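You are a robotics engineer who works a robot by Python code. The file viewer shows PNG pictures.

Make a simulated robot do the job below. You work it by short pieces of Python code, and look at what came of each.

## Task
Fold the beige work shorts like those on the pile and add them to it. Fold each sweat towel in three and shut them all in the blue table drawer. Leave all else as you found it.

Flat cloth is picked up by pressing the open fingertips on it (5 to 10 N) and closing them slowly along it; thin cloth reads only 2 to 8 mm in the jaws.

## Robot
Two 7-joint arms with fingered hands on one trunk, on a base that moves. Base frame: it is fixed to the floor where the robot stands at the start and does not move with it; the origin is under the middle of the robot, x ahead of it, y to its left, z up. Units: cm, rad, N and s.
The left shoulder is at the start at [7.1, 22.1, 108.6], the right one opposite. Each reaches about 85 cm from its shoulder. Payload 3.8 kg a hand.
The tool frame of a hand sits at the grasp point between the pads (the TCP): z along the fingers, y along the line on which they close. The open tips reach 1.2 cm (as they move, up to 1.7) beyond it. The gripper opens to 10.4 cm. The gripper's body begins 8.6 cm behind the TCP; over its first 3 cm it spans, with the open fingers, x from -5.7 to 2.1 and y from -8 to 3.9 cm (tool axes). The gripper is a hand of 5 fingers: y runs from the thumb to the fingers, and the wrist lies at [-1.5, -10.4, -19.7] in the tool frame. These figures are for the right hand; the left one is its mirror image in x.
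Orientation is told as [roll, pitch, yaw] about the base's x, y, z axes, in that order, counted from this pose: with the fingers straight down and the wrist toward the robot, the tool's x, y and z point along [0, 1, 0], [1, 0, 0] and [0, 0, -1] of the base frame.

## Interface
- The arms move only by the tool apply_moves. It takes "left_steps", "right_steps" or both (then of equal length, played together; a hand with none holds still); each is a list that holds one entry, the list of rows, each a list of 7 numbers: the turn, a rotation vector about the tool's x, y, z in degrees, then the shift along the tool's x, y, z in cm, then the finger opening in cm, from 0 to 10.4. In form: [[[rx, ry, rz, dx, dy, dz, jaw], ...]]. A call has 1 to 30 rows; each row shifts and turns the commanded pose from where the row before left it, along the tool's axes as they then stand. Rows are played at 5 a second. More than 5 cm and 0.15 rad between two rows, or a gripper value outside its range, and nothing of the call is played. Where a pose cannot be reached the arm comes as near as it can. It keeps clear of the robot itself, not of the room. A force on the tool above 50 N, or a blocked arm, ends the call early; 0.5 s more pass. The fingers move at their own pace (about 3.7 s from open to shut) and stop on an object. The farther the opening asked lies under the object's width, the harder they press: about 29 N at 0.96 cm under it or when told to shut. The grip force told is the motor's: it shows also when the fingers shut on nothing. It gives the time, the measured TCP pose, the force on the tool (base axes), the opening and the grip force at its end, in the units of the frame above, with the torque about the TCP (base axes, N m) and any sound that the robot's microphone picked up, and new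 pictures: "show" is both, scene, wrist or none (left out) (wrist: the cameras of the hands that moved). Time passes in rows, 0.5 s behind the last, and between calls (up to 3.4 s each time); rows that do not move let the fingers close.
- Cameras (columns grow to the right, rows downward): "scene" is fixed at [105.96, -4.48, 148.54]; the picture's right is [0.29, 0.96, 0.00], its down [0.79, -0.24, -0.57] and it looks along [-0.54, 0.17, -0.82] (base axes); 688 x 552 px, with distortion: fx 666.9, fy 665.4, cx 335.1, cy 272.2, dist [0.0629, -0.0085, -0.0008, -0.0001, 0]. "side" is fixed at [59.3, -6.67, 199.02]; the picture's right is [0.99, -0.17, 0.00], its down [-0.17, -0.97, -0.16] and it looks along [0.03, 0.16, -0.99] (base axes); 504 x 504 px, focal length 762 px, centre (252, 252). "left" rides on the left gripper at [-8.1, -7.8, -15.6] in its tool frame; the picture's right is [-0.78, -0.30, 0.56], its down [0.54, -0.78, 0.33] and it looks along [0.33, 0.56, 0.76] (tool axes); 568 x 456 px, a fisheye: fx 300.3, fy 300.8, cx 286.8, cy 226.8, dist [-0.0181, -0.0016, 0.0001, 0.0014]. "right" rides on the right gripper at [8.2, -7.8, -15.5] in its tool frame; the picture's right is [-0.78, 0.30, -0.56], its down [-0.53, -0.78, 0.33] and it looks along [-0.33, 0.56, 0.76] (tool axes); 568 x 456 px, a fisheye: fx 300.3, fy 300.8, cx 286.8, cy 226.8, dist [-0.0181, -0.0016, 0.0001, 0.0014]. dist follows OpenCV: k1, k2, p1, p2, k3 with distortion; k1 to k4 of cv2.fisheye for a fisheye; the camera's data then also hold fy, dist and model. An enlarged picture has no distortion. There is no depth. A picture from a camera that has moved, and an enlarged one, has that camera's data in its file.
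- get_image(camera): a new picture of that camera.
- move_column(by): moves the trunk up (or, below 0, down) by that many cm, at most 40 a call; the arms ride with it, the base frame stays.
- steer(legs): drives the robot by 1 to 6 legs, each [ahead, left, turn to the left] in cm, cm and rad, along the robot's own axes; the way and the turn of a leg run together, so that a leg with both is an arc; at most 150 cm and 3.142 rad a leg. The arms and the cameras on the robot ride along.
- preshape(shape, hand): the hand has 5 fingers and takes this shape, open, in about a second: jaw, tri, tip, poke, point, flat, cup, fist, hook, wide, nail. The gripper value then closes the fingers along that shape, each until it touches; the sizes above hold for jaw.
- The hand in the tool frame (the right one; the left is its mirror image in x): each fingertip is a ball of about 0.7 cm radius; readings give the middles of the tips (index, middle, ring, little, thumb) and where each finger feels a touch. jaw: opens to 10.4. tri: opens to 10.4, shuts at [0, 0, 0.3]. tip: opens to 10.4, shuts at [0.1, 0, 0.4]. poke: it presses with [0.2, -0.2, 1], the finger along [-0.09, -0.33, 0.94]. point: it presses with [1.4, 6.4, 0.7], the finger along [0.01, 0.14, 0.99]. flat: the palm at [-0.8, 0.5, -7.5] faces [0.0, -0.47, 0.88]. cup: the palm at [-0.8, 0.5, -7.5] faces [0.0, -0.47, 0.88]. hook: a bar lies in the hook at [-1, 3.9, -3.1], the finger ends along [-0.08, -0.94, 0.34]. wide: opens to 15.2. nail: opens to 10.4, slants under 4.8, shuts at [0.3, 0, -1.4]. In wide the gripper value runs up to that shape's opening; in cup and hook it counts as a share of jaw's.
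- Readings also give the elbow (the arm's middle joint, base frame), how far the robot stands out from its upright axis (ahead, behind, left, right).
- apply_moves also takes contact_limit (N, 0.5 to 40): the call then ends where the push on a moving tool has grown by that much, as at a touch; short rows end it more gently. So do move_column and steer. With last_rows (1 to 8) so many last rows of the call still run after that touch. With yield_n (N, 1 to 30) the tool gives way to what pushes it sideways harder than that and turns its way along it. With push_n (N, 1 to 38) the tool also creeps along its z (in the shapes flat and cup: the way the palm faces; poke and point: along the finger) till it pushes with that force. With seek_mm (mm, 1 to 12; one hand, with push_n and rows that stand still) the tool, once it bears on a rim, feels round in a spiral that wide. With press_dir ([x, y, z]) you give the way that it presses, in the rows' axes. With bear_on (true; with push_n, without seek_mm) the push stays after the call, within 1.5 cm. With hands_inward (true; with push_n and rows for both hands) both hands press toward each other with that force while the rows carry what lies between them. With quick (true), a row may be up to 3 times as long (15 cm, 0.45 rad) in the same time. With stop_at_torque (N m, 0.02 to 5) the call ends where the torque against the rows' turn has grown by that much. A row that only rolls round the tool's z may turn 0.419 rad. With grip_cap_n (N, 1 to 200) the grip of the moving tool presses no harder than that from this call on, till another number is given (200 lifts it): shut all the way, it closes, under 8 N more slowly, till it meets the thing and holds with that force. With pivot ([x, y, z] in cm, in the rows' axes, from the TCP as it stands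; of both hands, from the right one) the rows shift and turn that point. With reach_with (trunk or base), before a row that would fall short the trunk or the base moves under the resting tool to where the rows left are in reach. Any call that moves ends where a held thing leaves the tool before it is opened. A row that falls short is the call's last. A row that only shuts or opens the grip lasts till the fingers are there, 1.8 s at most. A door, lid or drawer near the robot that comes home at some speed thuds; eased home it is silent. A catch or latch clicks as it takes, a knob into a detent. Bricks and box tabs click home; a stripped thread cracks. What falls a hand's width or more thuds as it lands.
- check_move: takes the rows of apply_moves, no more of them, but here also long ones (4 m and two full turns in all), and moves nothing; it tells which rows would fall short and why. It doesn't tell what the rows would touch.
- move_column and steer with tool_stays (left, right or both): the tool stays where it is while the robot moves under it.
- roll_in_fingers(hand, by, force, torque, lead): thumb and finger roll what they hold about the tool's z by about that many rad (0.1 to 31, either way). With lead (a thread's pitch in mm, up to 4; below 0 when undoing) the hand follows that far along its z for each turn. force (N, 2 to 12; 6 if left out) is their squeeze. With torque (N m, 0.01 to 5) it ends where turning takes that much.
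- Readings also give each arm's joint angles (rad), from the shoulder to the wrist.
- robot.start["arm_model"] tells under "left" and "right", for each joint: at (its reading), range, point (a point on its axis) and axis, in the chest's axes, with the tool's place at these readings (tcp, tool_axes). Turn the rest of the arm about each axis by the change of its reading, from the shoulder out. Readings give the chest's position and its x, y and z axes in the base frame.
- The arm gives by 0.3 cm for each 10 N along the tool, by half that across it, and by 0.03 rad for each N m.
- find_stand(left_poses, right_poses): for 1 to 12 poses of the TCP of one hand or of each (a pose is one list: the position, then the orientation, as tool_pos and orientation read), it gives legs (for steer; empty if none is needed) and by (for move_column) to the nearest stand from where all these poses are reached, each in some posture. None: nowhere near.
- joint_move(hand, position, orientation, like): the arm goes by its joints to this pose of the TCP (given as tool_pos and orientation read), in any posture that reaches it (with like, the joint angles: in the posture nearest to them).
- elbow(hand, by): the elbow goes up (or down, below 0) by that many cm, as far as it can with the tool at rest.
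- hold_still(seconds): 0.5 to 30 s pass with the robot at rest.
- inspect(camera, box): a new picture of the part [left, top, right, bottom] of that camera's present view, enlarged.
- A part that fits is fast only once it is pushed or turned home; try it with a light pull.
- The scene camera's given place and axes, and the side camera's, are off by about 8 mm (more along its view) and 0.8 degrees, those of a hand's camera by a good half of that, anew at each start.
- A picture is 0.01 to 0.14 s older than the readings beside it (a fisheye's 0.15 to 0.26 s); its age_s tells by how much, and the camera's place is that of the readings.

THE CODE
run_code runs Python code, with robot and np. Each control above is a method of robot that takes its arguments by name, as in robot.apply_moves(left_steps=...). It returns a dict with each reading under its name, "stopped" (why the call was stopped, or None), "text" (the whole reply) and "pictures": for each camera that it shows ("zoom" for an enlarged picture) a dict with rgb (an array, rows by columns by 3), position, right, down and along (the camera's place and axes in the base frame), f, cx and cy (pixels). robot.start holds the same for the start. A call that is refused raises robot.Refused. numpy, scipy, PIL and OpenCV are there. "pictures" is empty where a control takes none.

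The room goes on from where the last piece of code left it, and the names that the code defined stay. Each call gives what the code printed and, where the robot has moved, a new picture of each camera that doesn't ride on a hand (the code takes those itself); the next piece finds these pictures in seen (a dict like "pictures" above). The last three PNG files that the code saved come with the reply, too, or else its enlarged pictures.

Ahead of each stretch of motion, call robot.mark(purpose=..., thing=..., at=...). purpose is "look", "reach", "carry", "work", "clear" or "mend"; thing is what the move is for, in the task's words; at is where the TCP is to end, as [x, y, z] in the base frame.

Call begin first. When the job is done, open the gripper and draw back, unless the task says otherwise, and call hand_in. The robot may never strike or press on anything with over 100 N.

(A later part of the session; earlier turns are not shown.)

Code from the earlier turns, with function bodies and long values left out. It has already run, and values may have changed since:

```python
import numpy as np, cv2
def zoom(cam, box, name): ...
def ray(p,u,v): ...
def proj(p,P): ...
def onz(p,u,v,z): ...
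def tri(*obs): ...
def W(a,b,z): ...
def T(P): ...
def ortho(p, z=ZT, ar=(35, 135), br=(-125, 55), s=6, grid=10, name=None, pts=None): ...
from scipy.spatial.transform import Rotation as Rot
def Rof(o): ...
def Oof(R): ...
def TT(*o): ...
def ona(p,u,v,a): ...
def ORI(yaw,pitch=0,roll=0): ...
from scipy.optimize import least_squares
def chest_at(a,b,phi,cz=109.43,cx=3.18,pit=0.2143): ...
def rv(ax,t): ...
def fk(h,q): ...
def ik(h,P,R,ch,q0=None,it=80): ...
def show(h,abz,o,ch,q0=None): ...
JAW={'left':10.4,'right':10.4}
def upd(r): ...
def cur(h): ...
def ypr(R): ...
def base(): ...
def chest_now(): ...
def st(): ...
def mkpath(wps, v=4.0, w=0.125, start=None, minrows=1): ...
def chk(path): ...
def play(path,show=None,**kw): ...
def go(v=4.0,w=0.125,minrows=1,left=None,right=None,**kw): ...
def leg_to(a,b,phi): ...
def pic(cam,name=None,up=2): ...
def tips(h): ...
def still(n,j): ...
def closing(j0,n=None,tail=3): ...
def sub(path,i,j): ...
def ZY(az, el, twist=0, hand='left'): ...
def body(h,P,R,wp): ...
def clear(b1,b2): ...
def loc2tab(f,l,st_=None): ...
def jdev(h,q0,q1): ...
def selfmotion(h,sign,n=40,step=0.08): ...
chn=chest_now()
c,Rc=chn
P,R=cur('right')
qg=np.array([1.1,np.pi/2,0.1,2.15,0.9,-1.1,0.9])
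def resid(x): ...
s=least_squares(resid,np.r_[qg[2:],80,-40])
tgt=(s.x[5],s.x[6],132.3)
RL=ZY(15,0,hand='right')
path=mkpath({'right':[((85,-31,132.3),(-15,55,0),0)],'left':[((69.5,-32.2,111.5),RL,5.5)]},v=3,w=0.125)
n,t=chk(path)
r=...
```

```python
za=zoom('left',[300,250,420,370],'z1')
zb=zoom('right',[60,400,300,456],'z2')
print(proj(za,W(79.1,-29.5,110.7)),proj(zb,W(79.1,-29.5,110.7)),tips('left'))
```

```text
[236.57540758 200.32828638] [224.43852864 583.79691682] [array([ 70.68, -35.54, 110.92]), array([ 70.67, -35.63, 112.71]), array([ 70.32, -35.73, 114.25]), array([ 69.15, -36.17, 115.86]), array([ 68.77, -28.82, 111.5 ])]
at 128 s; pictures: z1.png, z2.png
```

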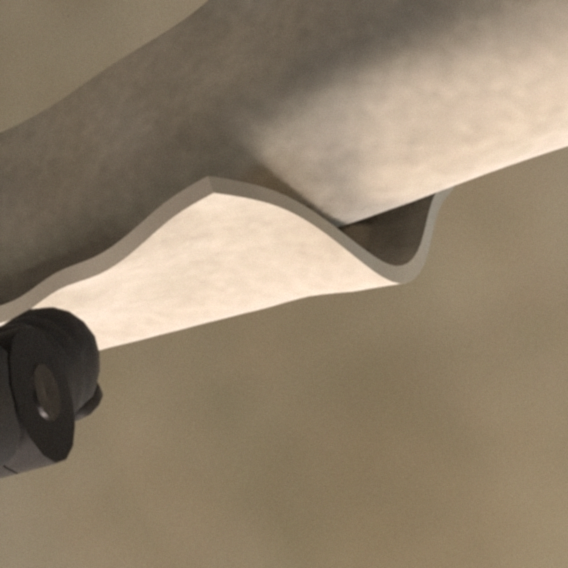

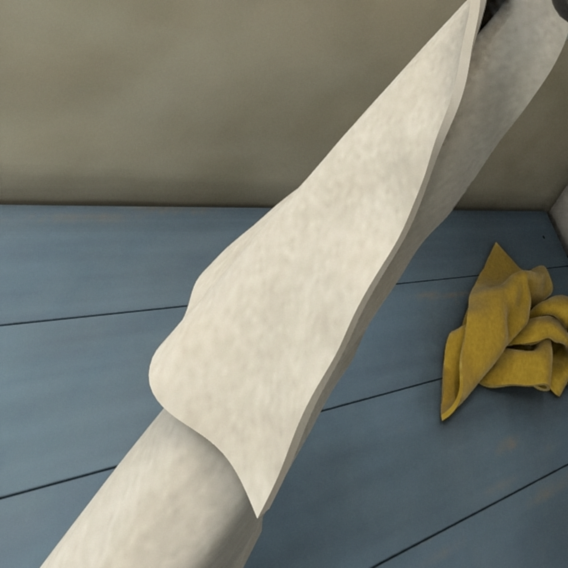

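```python
print('B',TT((za,211,192),(zb,258,517)))
print('ridge',TT((za,400,282),(zb,155,392)))
def epi(p1,uv,p2,curve):
    best=None
    cv=np.array(curve,float); pts=np.vstack([np.linspace(cv[i],cv[i+1],25) for i in range(len(cv)-1)])
    for q in pts:
        P,e=tri((p1,*uv),(p2,*q))
        if best is None or e[0]<best[1]: best=(T(P),e[0])
    return best
for uv in [(160,222),(110,265),(40,300)]: print('AB',epi(za,uv,zb,[(258,517),(305,410),(345,335),(395,245),(425,180)]))
for uv in [(260,197),(310,222),(355,255)]: print('BC',epi(za,uv,zb,[(258,517),(238,475),(215,447),(165,410),(150,385)]))
```

```text
B (array([ 79.9 , -29.99, 111.38]), [0.04, 0.04])
ridge (array([ 84.67, -26.37, 109.64]), [0.29, 0.29])
AB (array([ 80.18, -29.89, 112.91]), 0.01)
AB (array([ 80.23, -29.55, 114.58]), 0.01)
AB (array([ 80.79, -29.62, 116.97]), 0.0)
BC (array([ 81.42, -29.38, 110.79]), 0.0)
BC (array([ 82.73, -28.35, 110.34]), 0.0)
BC (array([ 83.82, -27.18, 110.02]), 0.01)
at 128 s; pictures: none, as the robot has not moved
```

```python
RL=ZY(20,0,hand='right')
path=mkpath({'left':[((76.2,-30.3,112.9),RL,3.6),((81.4,-28.4,112.9),RL,3.6)]},v=[1.6,1.4])
n,t=chk(path); print(n,t[:100])
r=play(path)
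za=zoom('left',[230,200,390,360],'z1')
r=upd(robot.apply_moves(left_steps=[still(2,0)])); JAW['left']=0; st()
zb=zoom('left',[230,200,390,360],'z2')
```

```text
9 every row is in reach
left fingertips at the last pose, as now bent (base frame): [[88.8, -0.7, 112.
t 134.1 stopped None base [ 20.79 -33.39   0.  ] chest [ 23.84 -33.18 109.55] travel [-17.1, 28.5]
  left [ 81.47 -28.36 112.89] [-69.9  -0.   90. ] gap 0.0 gf 29.0 F [ 0.31 -1.18 -0.3 ] elb [ 52.   6. 106.] q [ 1.64  0.7  -1.25  2.13  0.15 -1.14 -0.28]
  right [ 85.   -31.   132.31] [-15.   54.9   0.2] gap 0.24 gf 28.5 F [-0.01 -0.32 -1.  ] elb [ 56. -53. 117.] q [ 2.01  0.02 -1.03  1.33  0.04 -1.64  0.99]
at 134 s; pictures: scene, side, z1.png, z2.png
```

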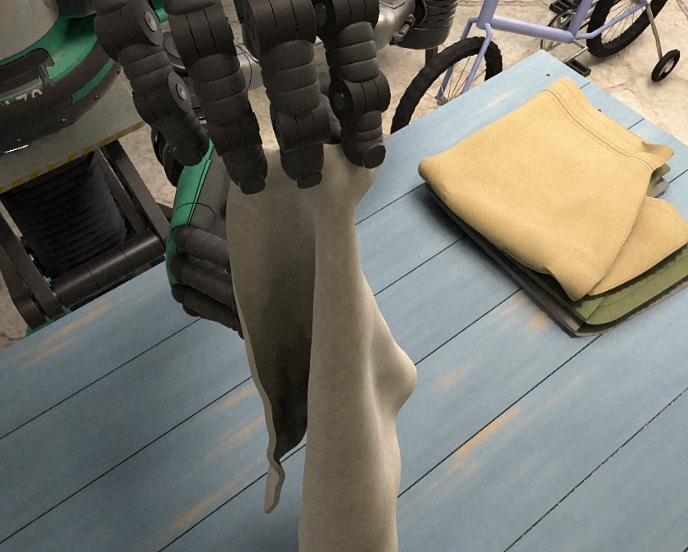

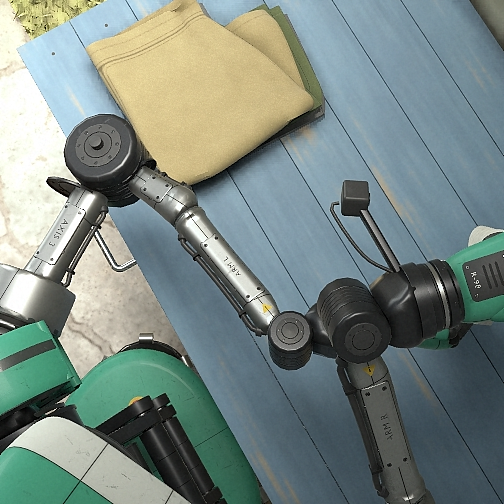

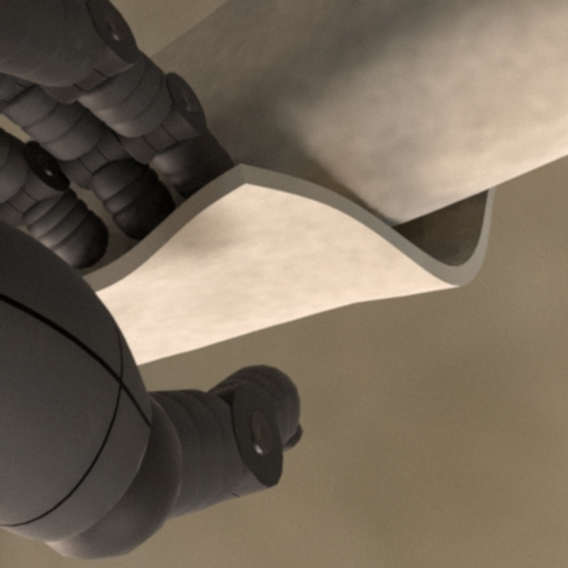

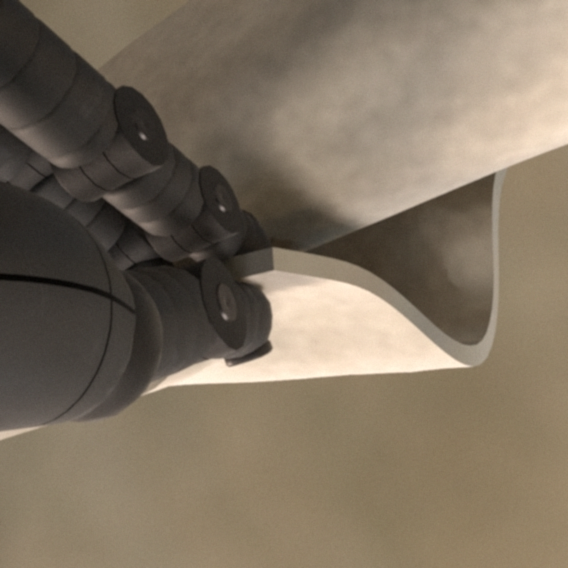

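```python
path=mkpath({'right':[((85.5,-37.5,130.5),(3,52,0),0),((86,-43,127),(20,48,0),0)],
             'left':[((83.5,-23.5,117.5),(-74,0,72),0),((85.5,-22.8,127),(-78,0,48),0)]},v=2.5)
n,t=chk(path); print(n,t[:400]); print(np.linalg.norm(path['left'][1]-path['right'][1],axis=1).round(1))
if t.startswith('every'):
    robot.mark(purpose='work',thing='white sweat towel',at=W(85.5,-22.8,127).round(1).tolist())
    r=play(path); st()
    l3=pic('left','left'); r3=pic('right','right')
```

```text
7 every row is in reach
left fingertips at the last pose, as now bent (base frame): [[88.4, 7.7, 126.1], [89.2, 8.9, 127.6], [89.7, 9.3, 128.9], [89.9, 9.2, 130.9], [88.0, 9.1, 126.5]]
right fingertips at the last pose, as now bent (base frame): [[95.7, -9.2, 127.4], [97.1, -10.8, 127.6], [97.6, -12.6, 127.3], [97.9, -14.2, 128.3], [95.5, -10.5, 127.0]]
[19.9 19.2 19.2 19.2 19.  19.1 19.5 20.2]
t 139.7 stopped None base [ 20.78 -33.39   0.  ] chest [ 23.85 -33.24 109.54] travel [-17.1, 28.5]
  left [ 85.27 -23.53 126.9 ] [-79.6  -0.3  47.7] gap 0.0 gf 28.9 F [ -1.38 -13.24  -2.8 ] elb [ 53.   0. 118.] q [ 2.08  0.48 -0.96  1.25  1.4  -1.37 -0.88]
  right [ 85.77 -42.55 127.15] [20.4 48.4 -0. ] gap 0.24 gf 28.4 F [ 1.32 12.52  1.2 ] elb [ 53. -70. 108.] q [ 1.67  0.58 -0.67  1.72  0.74 -1.13  0.52]
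at 140 s; pictures: scene, side, left.png, right.png
```

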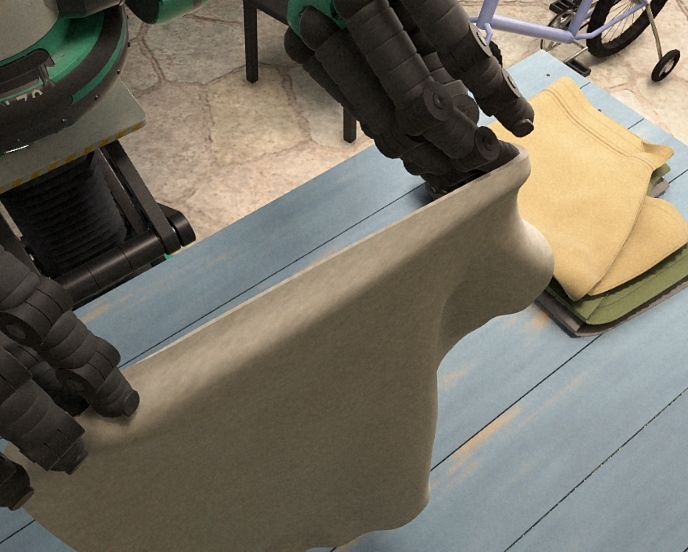

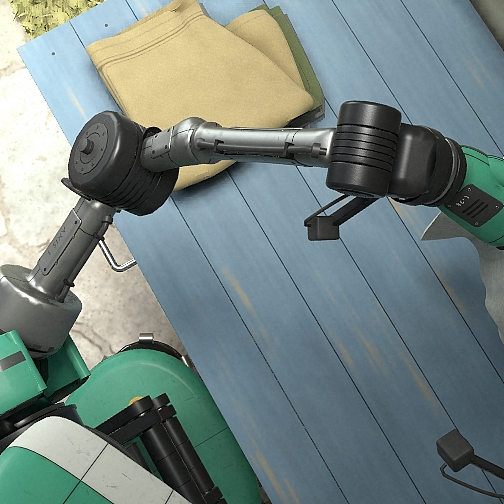

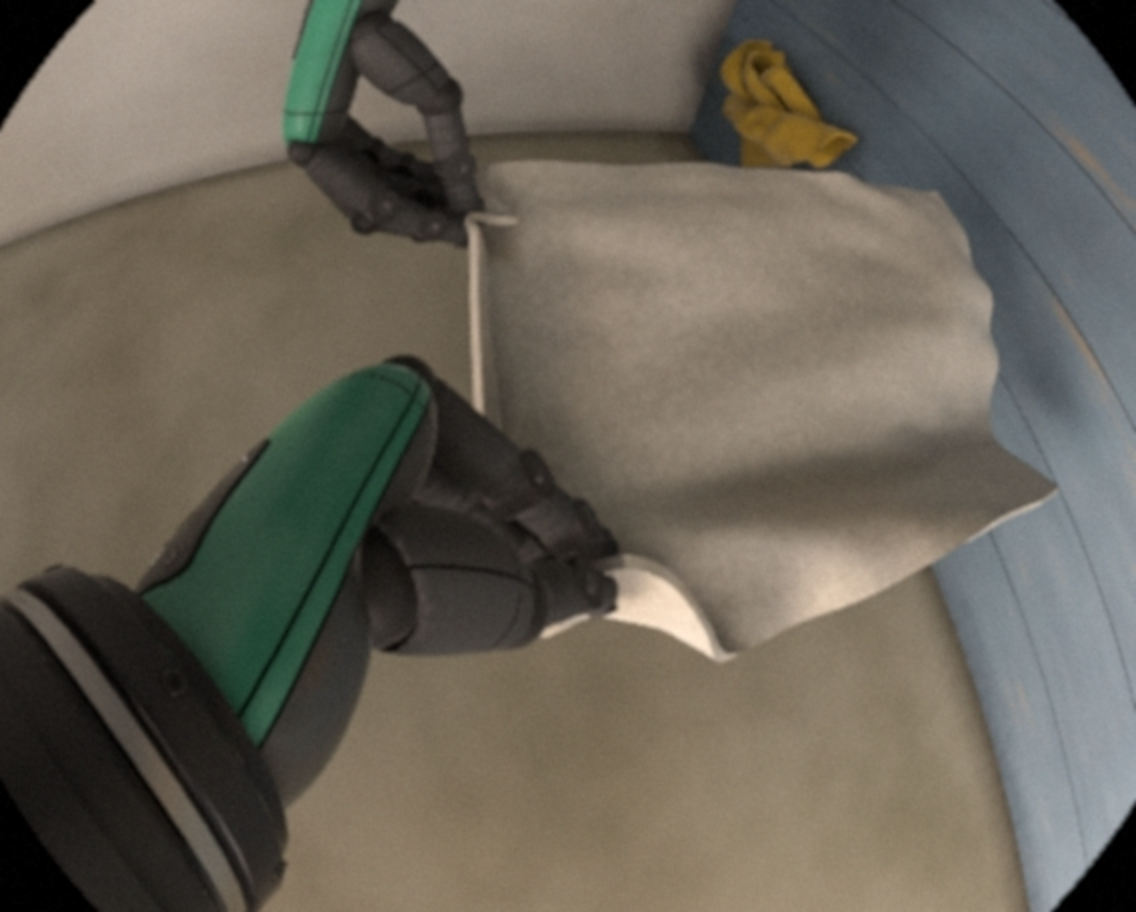

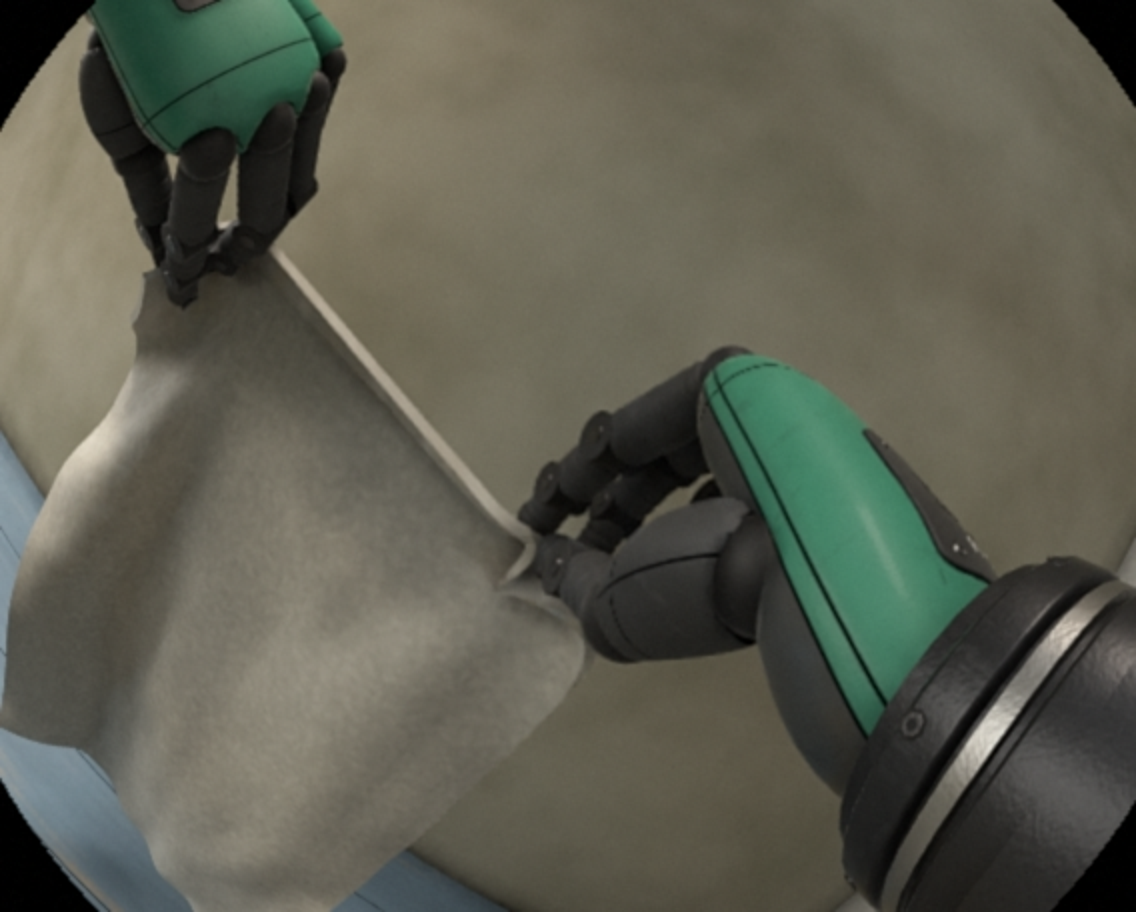

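```python
print('C',TT((l3,528,244),(seen['side'],420,238)))
print('D',[ona(l3,468,96,a) for a in (82,85,88)])
print('mid bottom',[ona(l3,497,180,a) for a in (82,85,88)])
za=zoom('right',[0,380,280,456],'z1')
```

```text
C (array([ 79.29, -21.1 , 109.87]), [1.52, 1.52])
D [array([ 82.  , -38.65,  99.53]), array([ 85.  , -42.64,  93.08]), array([ 88.  , -46.64,  86.63])]
mid bottom [array([ 82.  , -26.49, 105.78]), array([ 85.  , -28.02, 100.6 ]), array([ 88.  , -29.56,  95.41])]
at 143 s; pictures: z1.png
```

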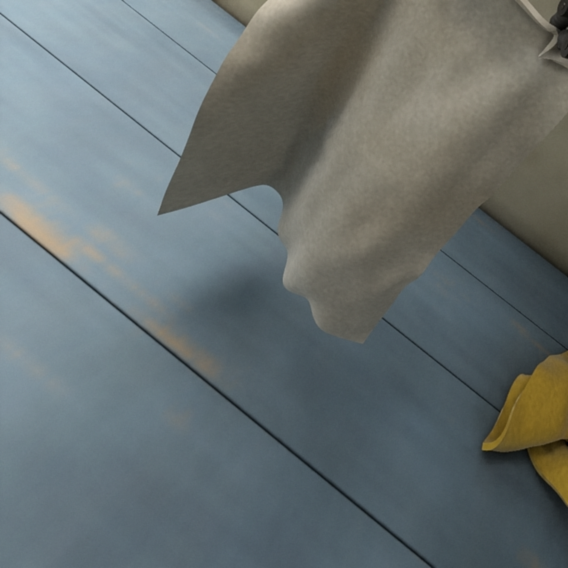

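```python
zb=zoom('left',[330,60,560,350],'z2')
zc=zoom('side',[400,200,504,380],'z3')
zd=zoom('scene',[0,400,600,552],'z1')
```

```text
at 143 s; pictures: z2.png, z3.png, z1.png
```

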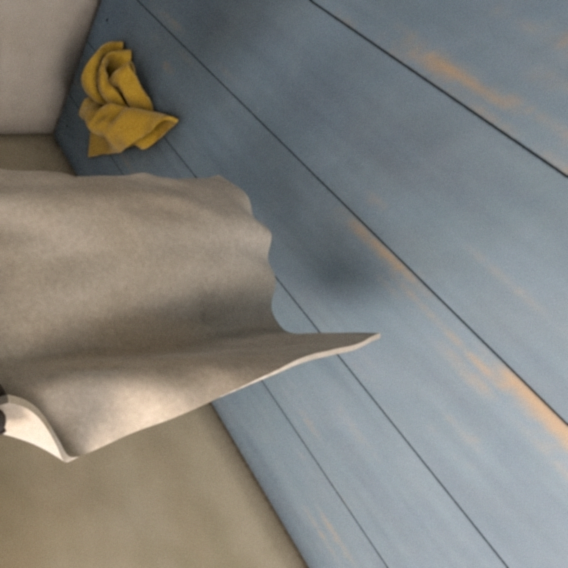

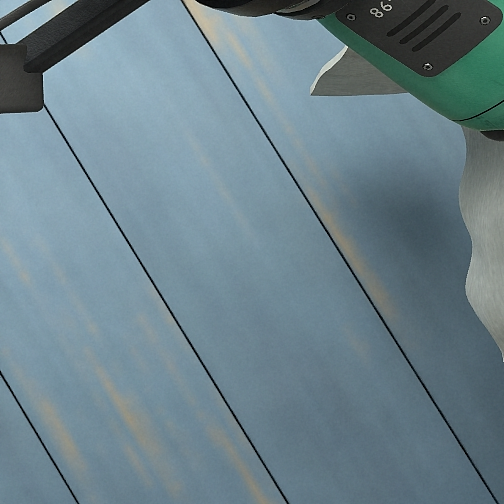

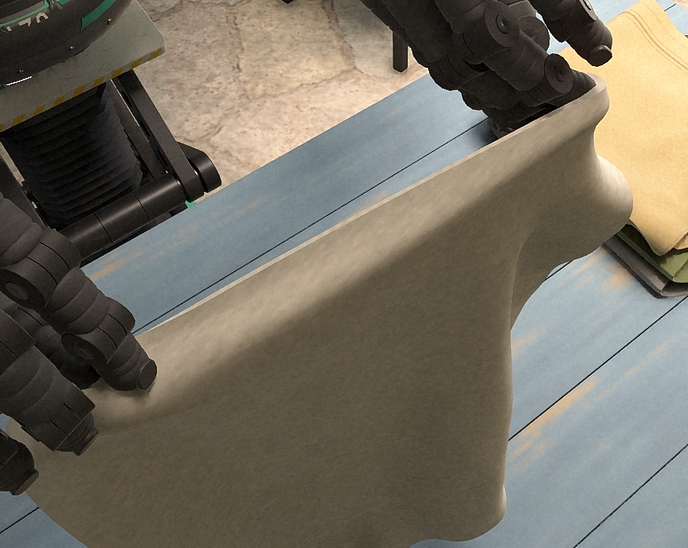

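```python
print('C',TT((za,158,214),(zb,380,336),(zc,311,94)))
print('D',TT((za,363,342),(zb,219,176)))
print('mid',TT((za,287,287),(zb,271,236),(zc,466,290)), TT((za,270,187),(zb,285,331)))
```

```text
C (array([ 86.96, -21.96,  91.37]), [0.55, 0.4, 0.63])
D (array([ 88.84, -43.77,  91.36]), [0.09, 0.09])
mid (array([ 88.55, -34.72,  90.91]), [0.46, 0.31, 0.6]) (array([ 93.73, -25.51,  90.65]), [0.21, 0.21])
at 143 s; pictures: none, as the robot has not moved
```

```python
prof=[(88,124.5),(97,118),(94,114),(78,98.5),(65,87),(60,84.6)]
Lo=[(-79,0,48),(-78,0,48),(-78,0,47),(-82,0,40),(-88,0,32),(-90,0,28)]
Ro=[(20,48,0),(20,48,0),(21,47,0),(28,45,0),(38,42,0),(42,40,0)]
path=mkpath({'right':[((a+0.6,-42.0,z),o,0) for (a,z),o in zip(prof,Ro)],'left':[((a,-23.7,z),o,0) for (a,z),o in zip(prof,Lo)]},v=[2,3,2.5,2.8,2.5,2])
n,t=chk(path); print(n,t[:400])
if t.startswith('every'):
    robot.mark(purpose='carry',thing='white sweat towel',at=W(60,-23.7,84.6).round(1).tolist())
    r=play(path); st()
    l3=pic('left','left'); r3=pic('right','right')
```

```text
26 right hand would fall short: row 25, 26 (row 25: joint 4 at its end (1 is at the shoulder); short by 0.6 cm and 0.0 rad; the last pose is in reach with the trunk moved by 5.0 cm; with reach_with the robot looks for a place from which the rows are in reach)
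left fingertips at the last pose, as now bent (base frame): [[64.8, -2.2, 83.8], [66.2, -1.0, 84.7], [67.6, -0.9, 85.8], [68.0, -0.4, 87.7], [6
at 143 s; pictures: scene, side
```

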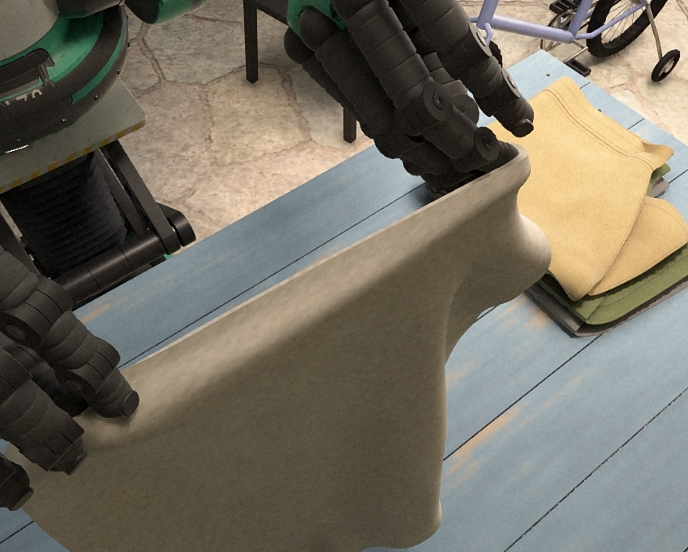

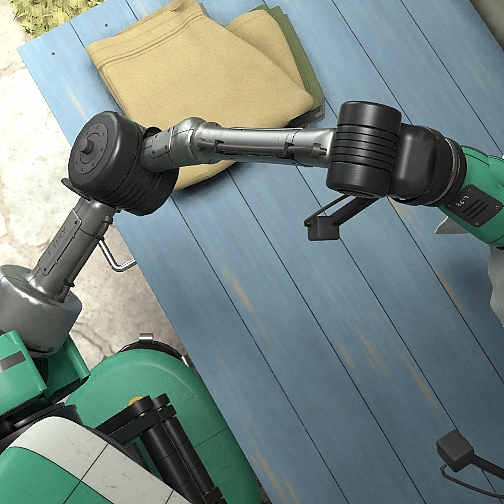

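```python
cmd0={'right':(W(86,-43,127),ORI(20,48,0)),'left':(W(85.5,-22.8,127),ORI(-78,0,48))}
prof=[(88,124.5),(96,118),(94.5,114),(80.5,98.5),(68.5,87),(63.5,84.6)]
Ro=[(20,48,0),(20,48,0),(21,47,0),(28,45,0),(38,41,0),(42,38,0)]
path=mkpath({'right':[((a+0.6,-42.0,z),o,0) for (a,z),o in zip(prof,Ro)],'left':[((a,-23.6,z),o,0) for (a,z),o in zip(prof,Lo)]},v=[2,3,2.5,2.8,2.5,2],start=cmd0)
n,t=chk(path); print(n,t[:400])
if t.startswith('every'):
    robot.mark(purpose='carry',thing='white sweat towel',at=W(63.5,-23.6,84.6).round(1).tolist())
    r=play(path); st()
    l3=pic('left','left'); r3=pic('right','right')
```

```text
24 every row is in reach
left fingertips at the last pose, as now bent (base frame): [[67.5, -0.9, 83.8], [69.0, 0.3, 84.8], [70.3, 0.2, 85.8], [70.8, 0.8, 87.7], [67.5, 0.5, 84.2]]
right fingertips at the last pose, as now bent (base frame): [[74.4, -15.6, 84.9], [76.3, -16.7, 85.0], [77.4, -18.3, 84.9], [78.4, -19.5, 85.9], [74.6, -17.0, 84.8]]
t 148.5 stopped None base [ 20.79 -33.39   0.  ] chest [ 23.81 -33.19 109.56] travel [-17.1, 28.5]
  left [ 63.41 -23.6   84.62] [-90.2  -0.   27.7] gap 0.0 gf 28.6 F [ 0.2  -2.63 -0.3 ] elb [ 39.  15. 102.] q [ 1.19  1.2  -1.18  2.38  1.21 -0.83 -0.57]
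  right [ 64.11 -41.93  84.74] [41.7 38.2  0.1] gap 0.24 gf 28.8 F [ 0.96  2.31 -0.2 ] elb [ 30. -82.  97.] q [ 0.12  1.22 -0.46  2.45  0.08 -0.31  0.88]
at 149 s; pictures: scene, side, left.png, right.png
```

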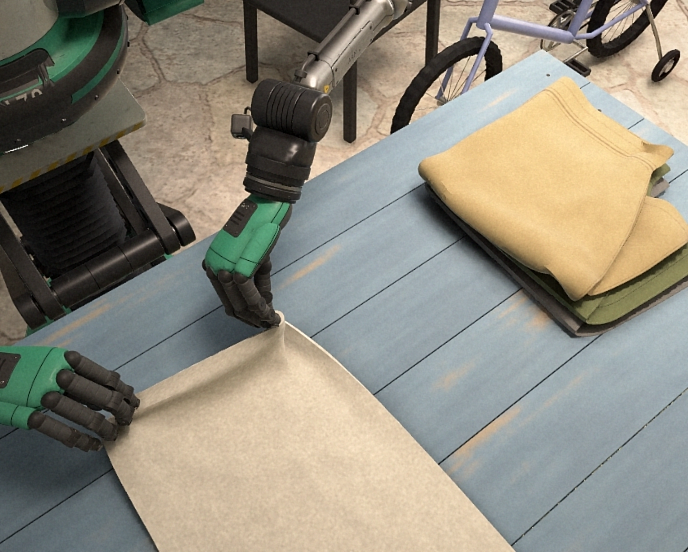

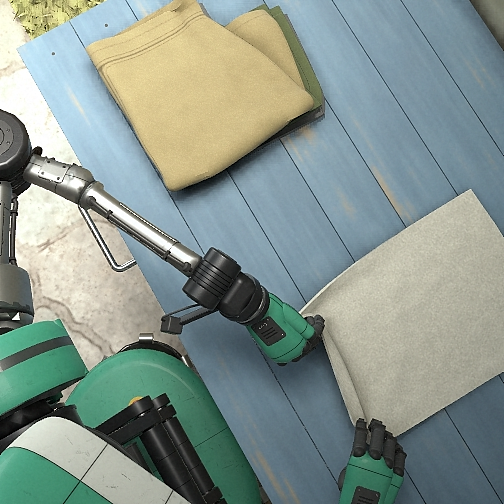

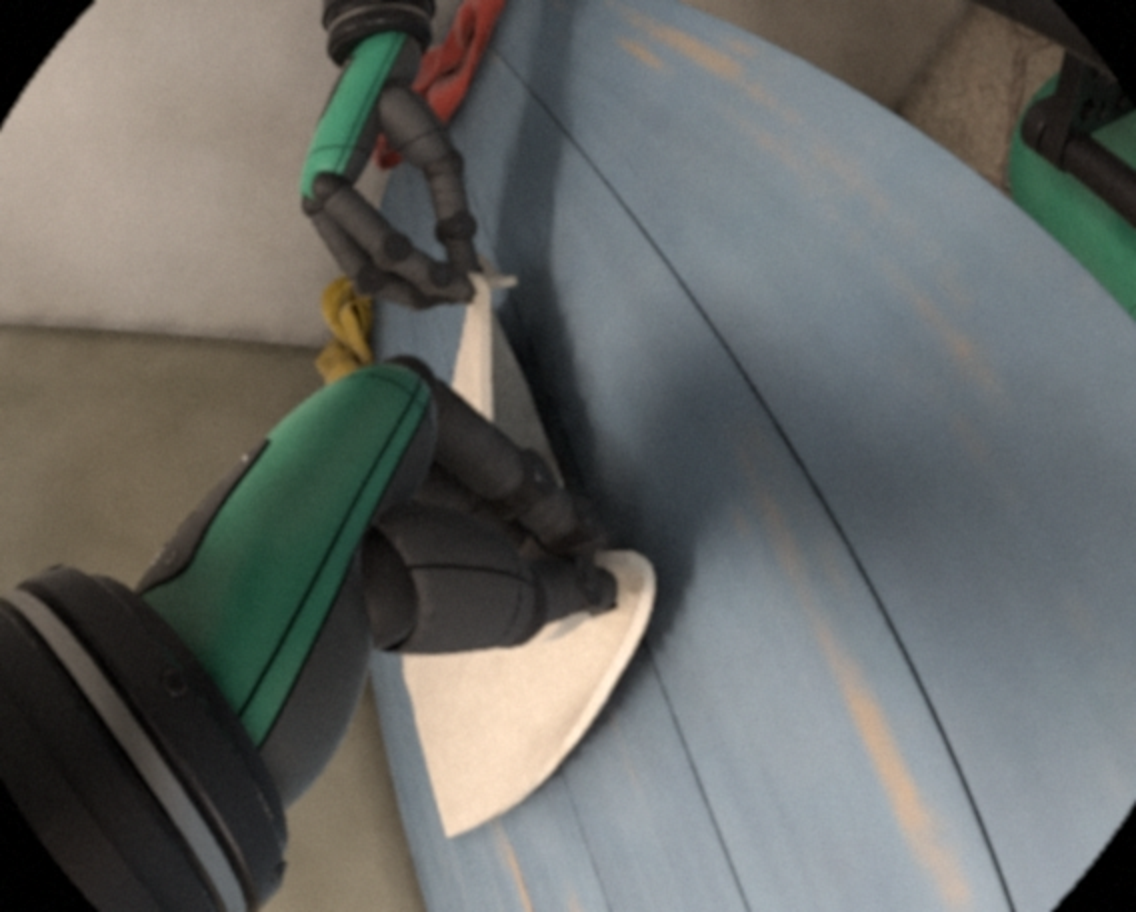

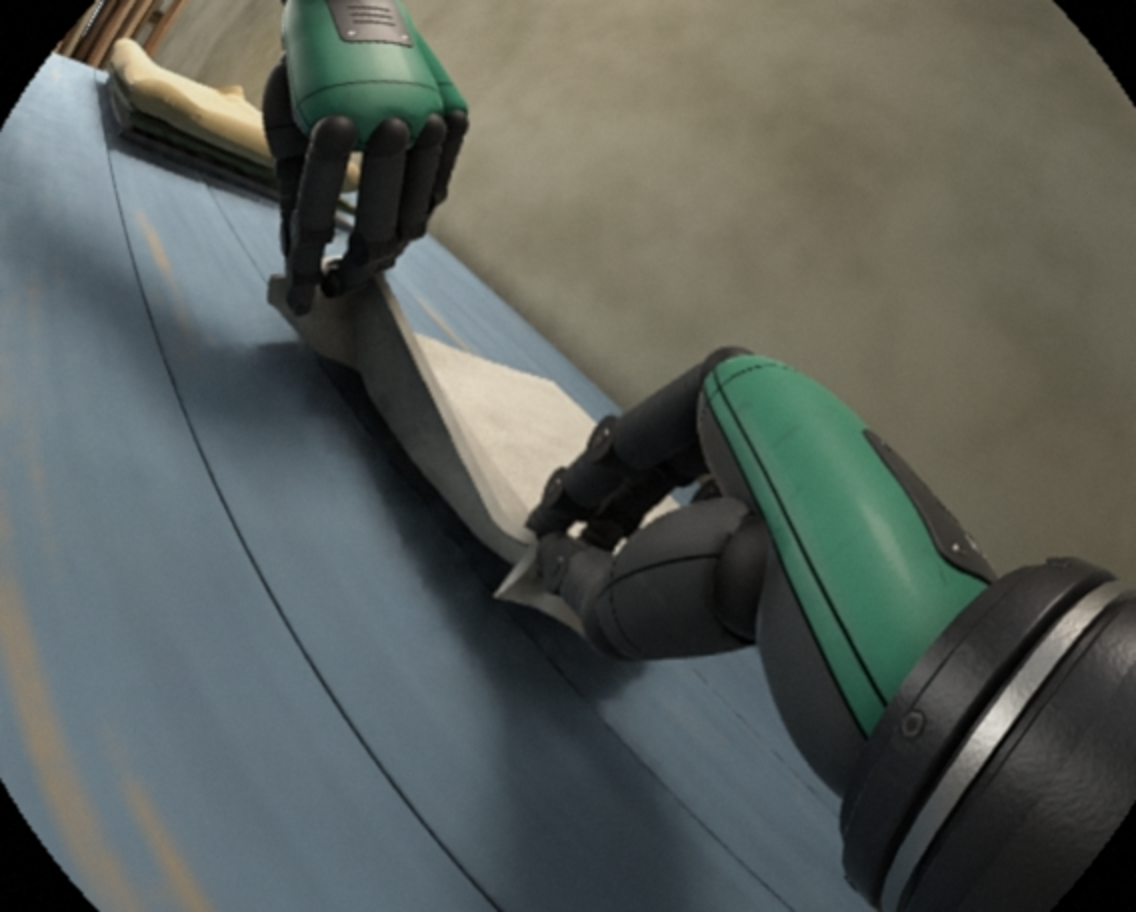

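```python
path=mkpath({'right':[((63.9,-42.3,85),None,3.2),((62.5,-43.5,88),(40,34,0),5),((69,-46,95),(5,10,0),6)],
             'left':[((63.3,-23.4,85),None,3.2),((62.5,-22.5,88.5),(-86,0,24),4),((62,-15,96),(-42,10,0),3)]},v=[0.08,2,3])
n,t=chk(path); print(n,t[:400])
ch=chest_at(21,-45,0.5); q=[0.5,1.0,-0.3,2.0,0.5,-1.0,0.3]
for a in (42.6,32,22,10): q=show('left',(a,7,71.5),(0,25,0),ch,q)
if t.startswith('every'):
    robot.mark(purpose='clear',thing='white sweat towel',at=W(62,-15,96).round(1).tolist())
    r=play(path); st()
    l3=pic('left','left'); r3=pic('right','right')
```

```text
19 right hand would fall short: row 10, 11, 12, 13, 14, 15, 16, 17 (row 10: joint 4 at its end (1 is at the shoulder); short by 1.8 cm and 0.035 rad; another posture of the arm reaches the last pose; with reach_with the robot looks for a place from which the rows are in reach)
left fingertips at the last pose, as now bent (base frame): [[63.8, 6.4, 95.5], [63.9, 8.6, 95.6], [64.2, 10.0, 96.1], [64.8,
left (42.6, 7, 71.5) (0, 25, 0) err 0.03 [-1.09  1.37  0.59  1.96  0.38  0.2   0.72] elbow [ -0.   2. 105.] wrist [25.  8. 85.] ext 39.6
left (32, 7, 71.5) (0, 25, 0) err 0.00 [-1.08  0.9   0.69  1.99 -0.59  0.48  1.42] elbow [ -8.  -8. 102.] wrist [14.  8. 85.] ext 38.8
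left (22, 7, 71.5) (0, 25, 0) err 0.00 [-1.05  0.59  0.82  1.91 -0.76  0.84  1.42] elbow [-11. -17. 100.] wrist [ 4.  8. 85.] ext 40.7
left (10, 7, 71.5) (0, 25, 0) err 0.01 [-1.05  0.43  0.96  1.68 -0.75  1.21  1.28] elbow [-11. -21.  99.] wrist [-8.  8. 85.] ext 45.8
at 149 s; pictures: scene, side
```

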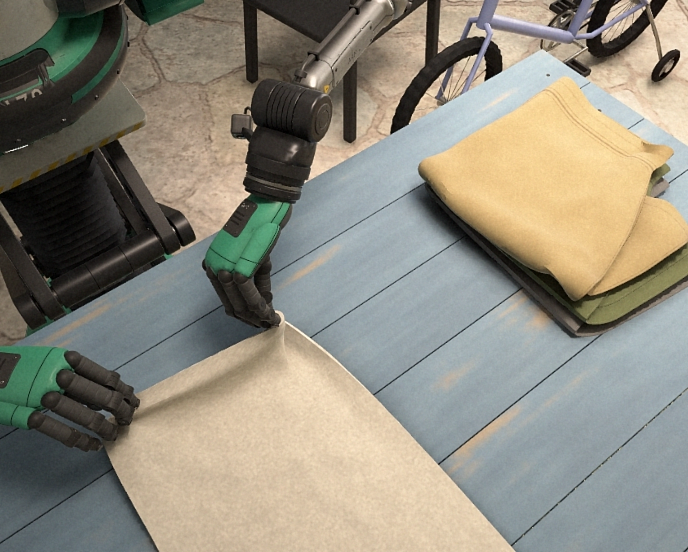

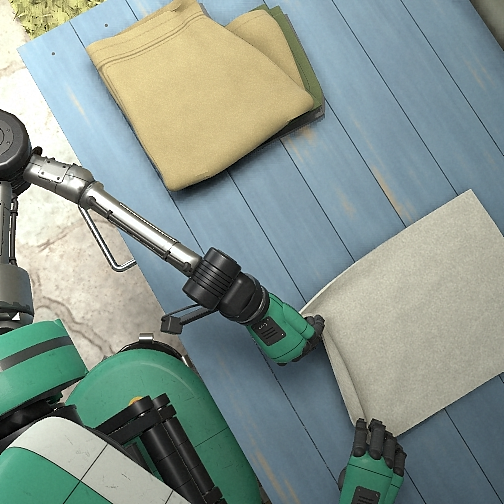

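```python
path=mkpath({'right':[((64.1,-42.2,85),None,3.2),((64.3,-43,88.5),(38,22,0),5),((72,-44,95),(8,8,0),6)],
             'left':[((63.3,-23.4,85),None,3.2),((62.5,-22.5,88.5),(-86,0,24),4),((62,-15,96),(-42,10,0),3)]},v=[0.06,2,3])
n,t=chk(path); print(n,t[:400])
for stn in [(20.5,-46,0.7),(20.5,-46,0.85)]:
    ch=chest_at(*stn); q=[0.3,1.0,-0.3,2.0,0.5,-0.6,0.3]
    for a in (42.6,26,10): q=show('left',(a,7,71.5),(0,20,0),ch,q)
    show('left',(74,-24,81.5),(-8,0,-5),ch); show('right',(74,-42,81.5),(8,0,5),ch)
if t.startswith('every'):
    robot.mark(purpose='clear',thing='white sweat towel',at=W(62,-15,96).round(1).tolist())
    r=play(path); st()
    l3=pic('left','left'); r3=pic('right','right')
```

```text
21 right hand would fall short: row 12, 13, 14 (row 12: joint 4 at its end (1 is at the shoulder); short by 1.3 cm and 0.105 rad; another posture of the arm reaches the last pose; with reach_with the robot looks for a place from which the rows are in reach)
left fingertips at the last pose, as now bent (base frame): [[63.9, 6.4, 95.5], [63.9, 8.5, 95.6], [64.2, 9.9, 96.1], [64.8, 11.4, 97.2], [62.8, 
left (42.6, 7, 71.5) (0, 20, 0) err 0.02 [ 0.49  1.31 -0.78  1.84  1.9  -0.26 -0.83] elbow [ -3.  -0. 100.] wrist [26.  8. 86.] ext 42.3
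left (26, 7, 71.5) (0, 20, 0) err 0.01 [ 1.81  1.87 -2.29  1.95  2.81 -0.43 -1.84] elbow [-12.  -7. 106.] wrist [ 9.  8. 86.] ext 39.8
left (10, 7, 71.5) (0, 20, 0) err 0.00 [ 1.76  2.2  -2.24  1.78  2.75 -0.86 -2.  ] elbow [-16. -15. 107.] wrist [-7.  8. 86.] ext 43.7
left (74, -24, 81.5) (-8, 0, -5) err 0.01 [ 1.19 -0.03 -1.01  1.28  0.76 -1.21  0.22] elbow [ 33. -11.  94.] wrist [ 64. -19. 101.] ext 53.2
right (74, -42, 81.5) (8, 0, 5) err 0.02 [ 0.27  1.55 -0.34  2.42  0.69 -1.28  1.61] elbow [ 61. -79. 107.] wrist [ 64. -47. 101.] ext 27.8
left (42.6, 7, 71.5) (0, 20, 0) err 0.01 [ 0.74  1.07 -0.93  1.74  1.68 -0.42 -0.71] elbow [-4. -3. 96.] wrist [26.  8. 86.] ext 44.6
left (26, 7, 71.5) (0, 20, 0) err 0.01 [-0.55  1.42  0.16  1.9   2.55 -0.43 -1.59] elbow [-14.  -7. 104.] wrist [ 9.  8. 86.] ext 41.1
left (10, 7, 71.5) (0, 20, 0) err 0.00 [-0.67  0.78  0.7   1.78  2.06 -1.12 -1.52] elbow [-17. -22.  95.] wrist [-7.  8. 86.] ext 43.8
left (74, -24, 81.5) (-8, 0, -5) err 0.02 [ 1.25 -0.25 -1.07  1.06  0.81 -1.14  0.12] elbow [ 32. -14.  96.] wrist [ 64. -19. 101.] ext 56.4
right (74, -42, 81.5) (8, 0, 5) err 3.55 [ 0.34  1.97 -0.55  2.36  0.88 -0.94  1.78] elbow [ 63. -73. 119.] wrist [ 68. -45. 101.] ext 29.4
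at 149 s; pictures: scene, side
```

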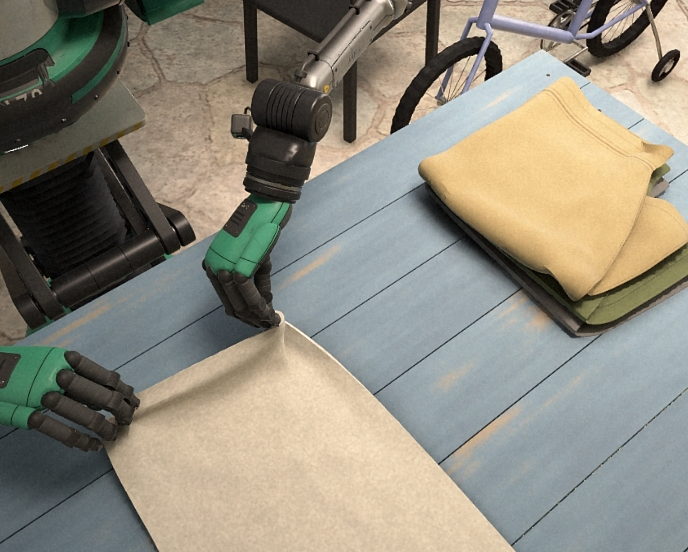

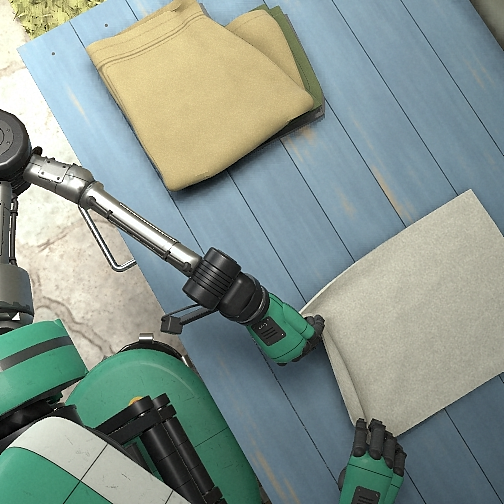

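```python
path=mkpath({'right':[((64.3,-42.2,85),None,3.2),((68.5,-43.5,88.3),(32,16,0),5),((73,-58,96),(-5,8,0),6)],
             'left':[((63.3,-23.4,85),None,3.2),((62.5,-22.5,88.5),(-86,0,24),4),((66,-18,95),(-55,12,0),3)]},v=[0.06,2,3.5])
n,t=chk(path); print(n,t[:400])
if t.startswith('every'):
    robot.mark(purpose='clear',thing='white sweat towel',at=W(66,-18,95).round(1).tolist())
    r=play(path); st()
    l3=pic('left','left'); r3=pic('right','right')
```

```text
20 every row is in reach
left fingertips at the last pose, as now bent (base frame): [[68.4, 4.9, 94.6], [69.0, 7.0, 94.6], [69.5, 8.3, 95.1], [70.5, 9.6, 96.2], [67.7, 6.2, 94.5]]
right fingertips at the last pose, as now bent (base frame): [[89.6, -28.0, 95.6], [90.1, -29.9, 95.7], [89.8, -31.7, 96.0], [90.2, -33.2, 97.3], [88.8, -28.9, 96.1]]
t 155.5 stopped None base [ 20.79 -33.39   0.  ] chest [ 23.82 -33.2  109.58] travel [-17.1, 28.5]
  left [ 65.92 -17.97  95.03] [-54.9  12.2   0.2] gap 2.89 gf 0.1 F [ 0.06 -0.13 -0.3 ] elb [ 35.  17. 107.] q [ 1.34  1.38 -0.99  2.26  1.69 -0.88 -0.13]
  right [ 72.97 -58.09  96.02] [-5.1  7.9 -0.1] gap 5.81 gf 0.0 F [ 0.   0.  -0.2] elb [ 40. -81. 101.] q [ 1.03  1.14 -0.57  2.24  0.86 -1.52  0.91]
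at 156 s; pictures: scene, side, left.png, right.png
```

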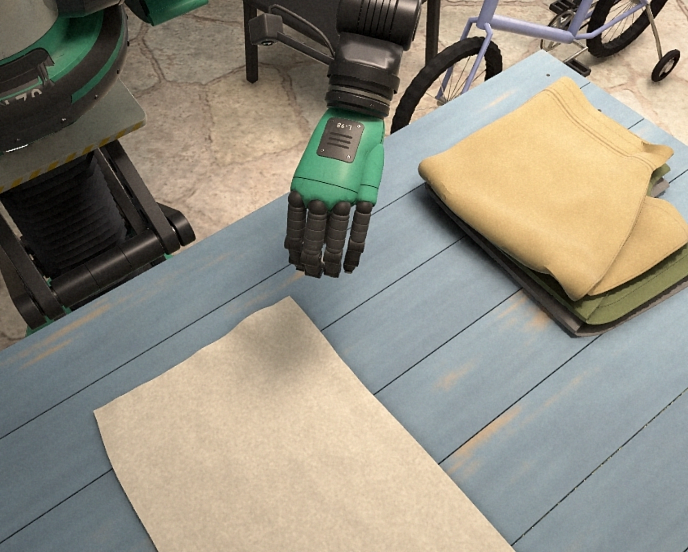

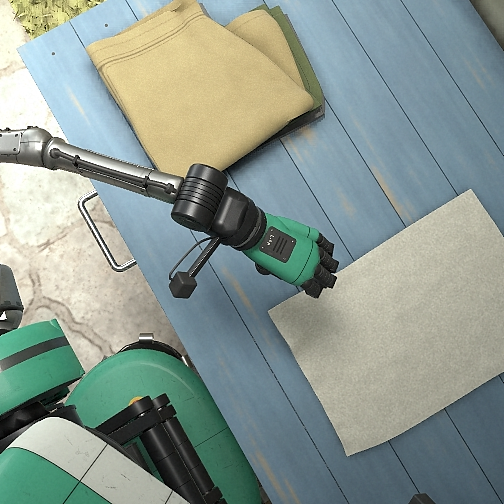

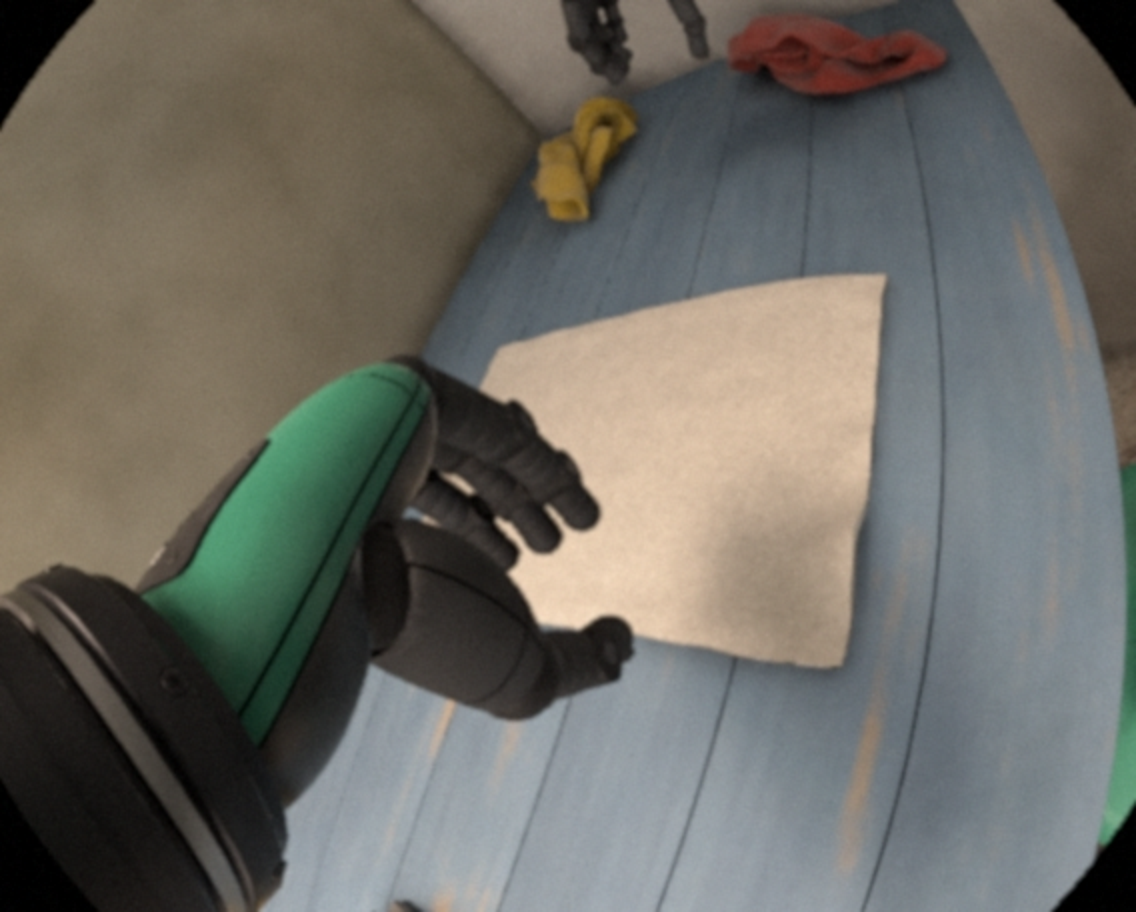

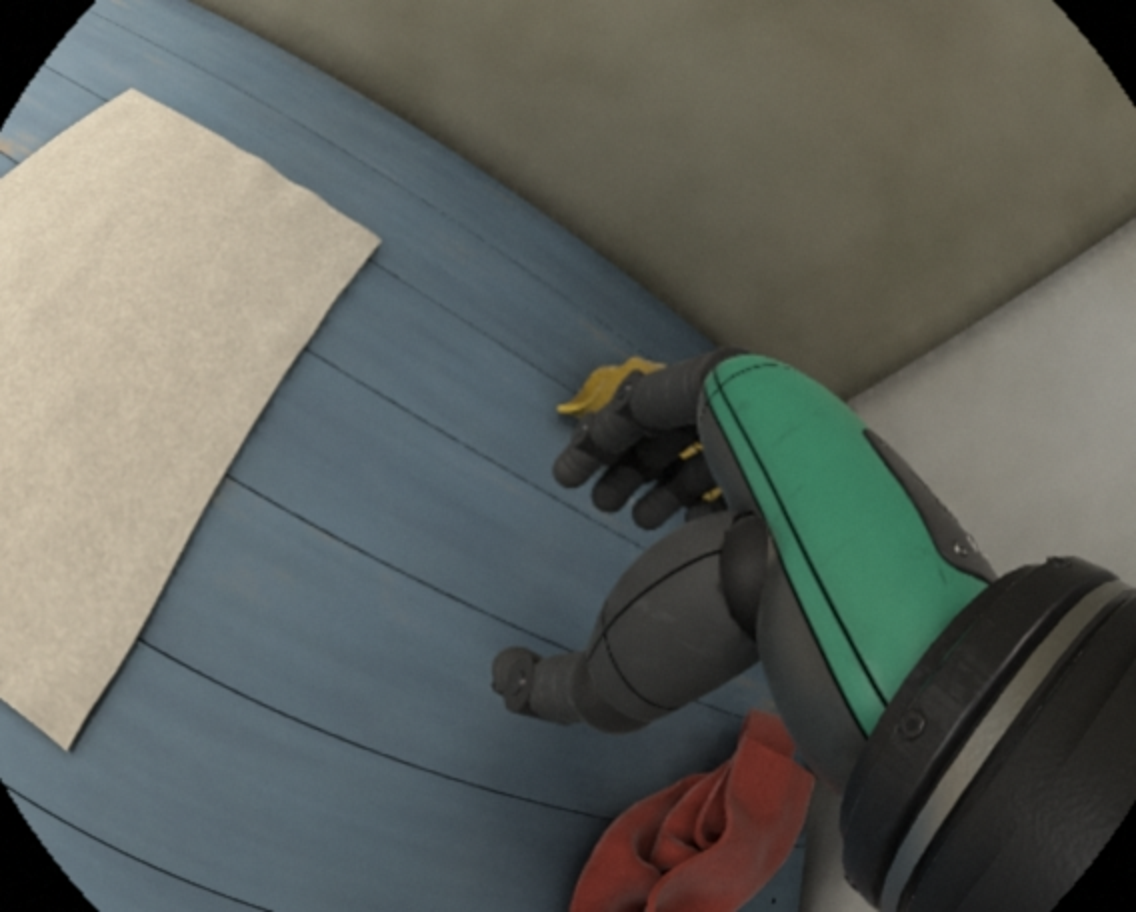

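```python
sdx=seen['side']
print('side',[T(onz(sdx,*uv,80.4)) for uv in [(268,311),(347,456),(471,189)]])
print('left',[T(onz(l3,u/2,v/2,80.4)) for u,v in [(843,666),(887,275),(498,347)]])
print('right',[T(onz(r3,u/2,v/2,80.4)) for u,v in [(70,750),(382,241),(132,88)]])
rzl=zoom('left',[355,0,485,60],'z1')
rzr=zoom('right',[270,345,430,456],'z2')
rzr2=zoom('right',[200,430,460,456],'z3')
```

```text
side [array([ 60.6 , -19.15,  80.4 ]), array([ 59.95, -44.09,  80.4 ]), array([ 98.57, -18.45,  80.4 ])]
left [array([ 61.08, -18.52,  80.4 ]), array([ 60.73, -43.35,  80.4 ]), array([100.  , -44.52,  80.4 ])]
right [array([ 61.24, -44.27,  80.4 ]), array([100.06, -46.33,  80.4 ]), array([101.05, -19.32,  80.4 ])]
at 156 s; pictures: z1.png, z2.png, z3.png
```

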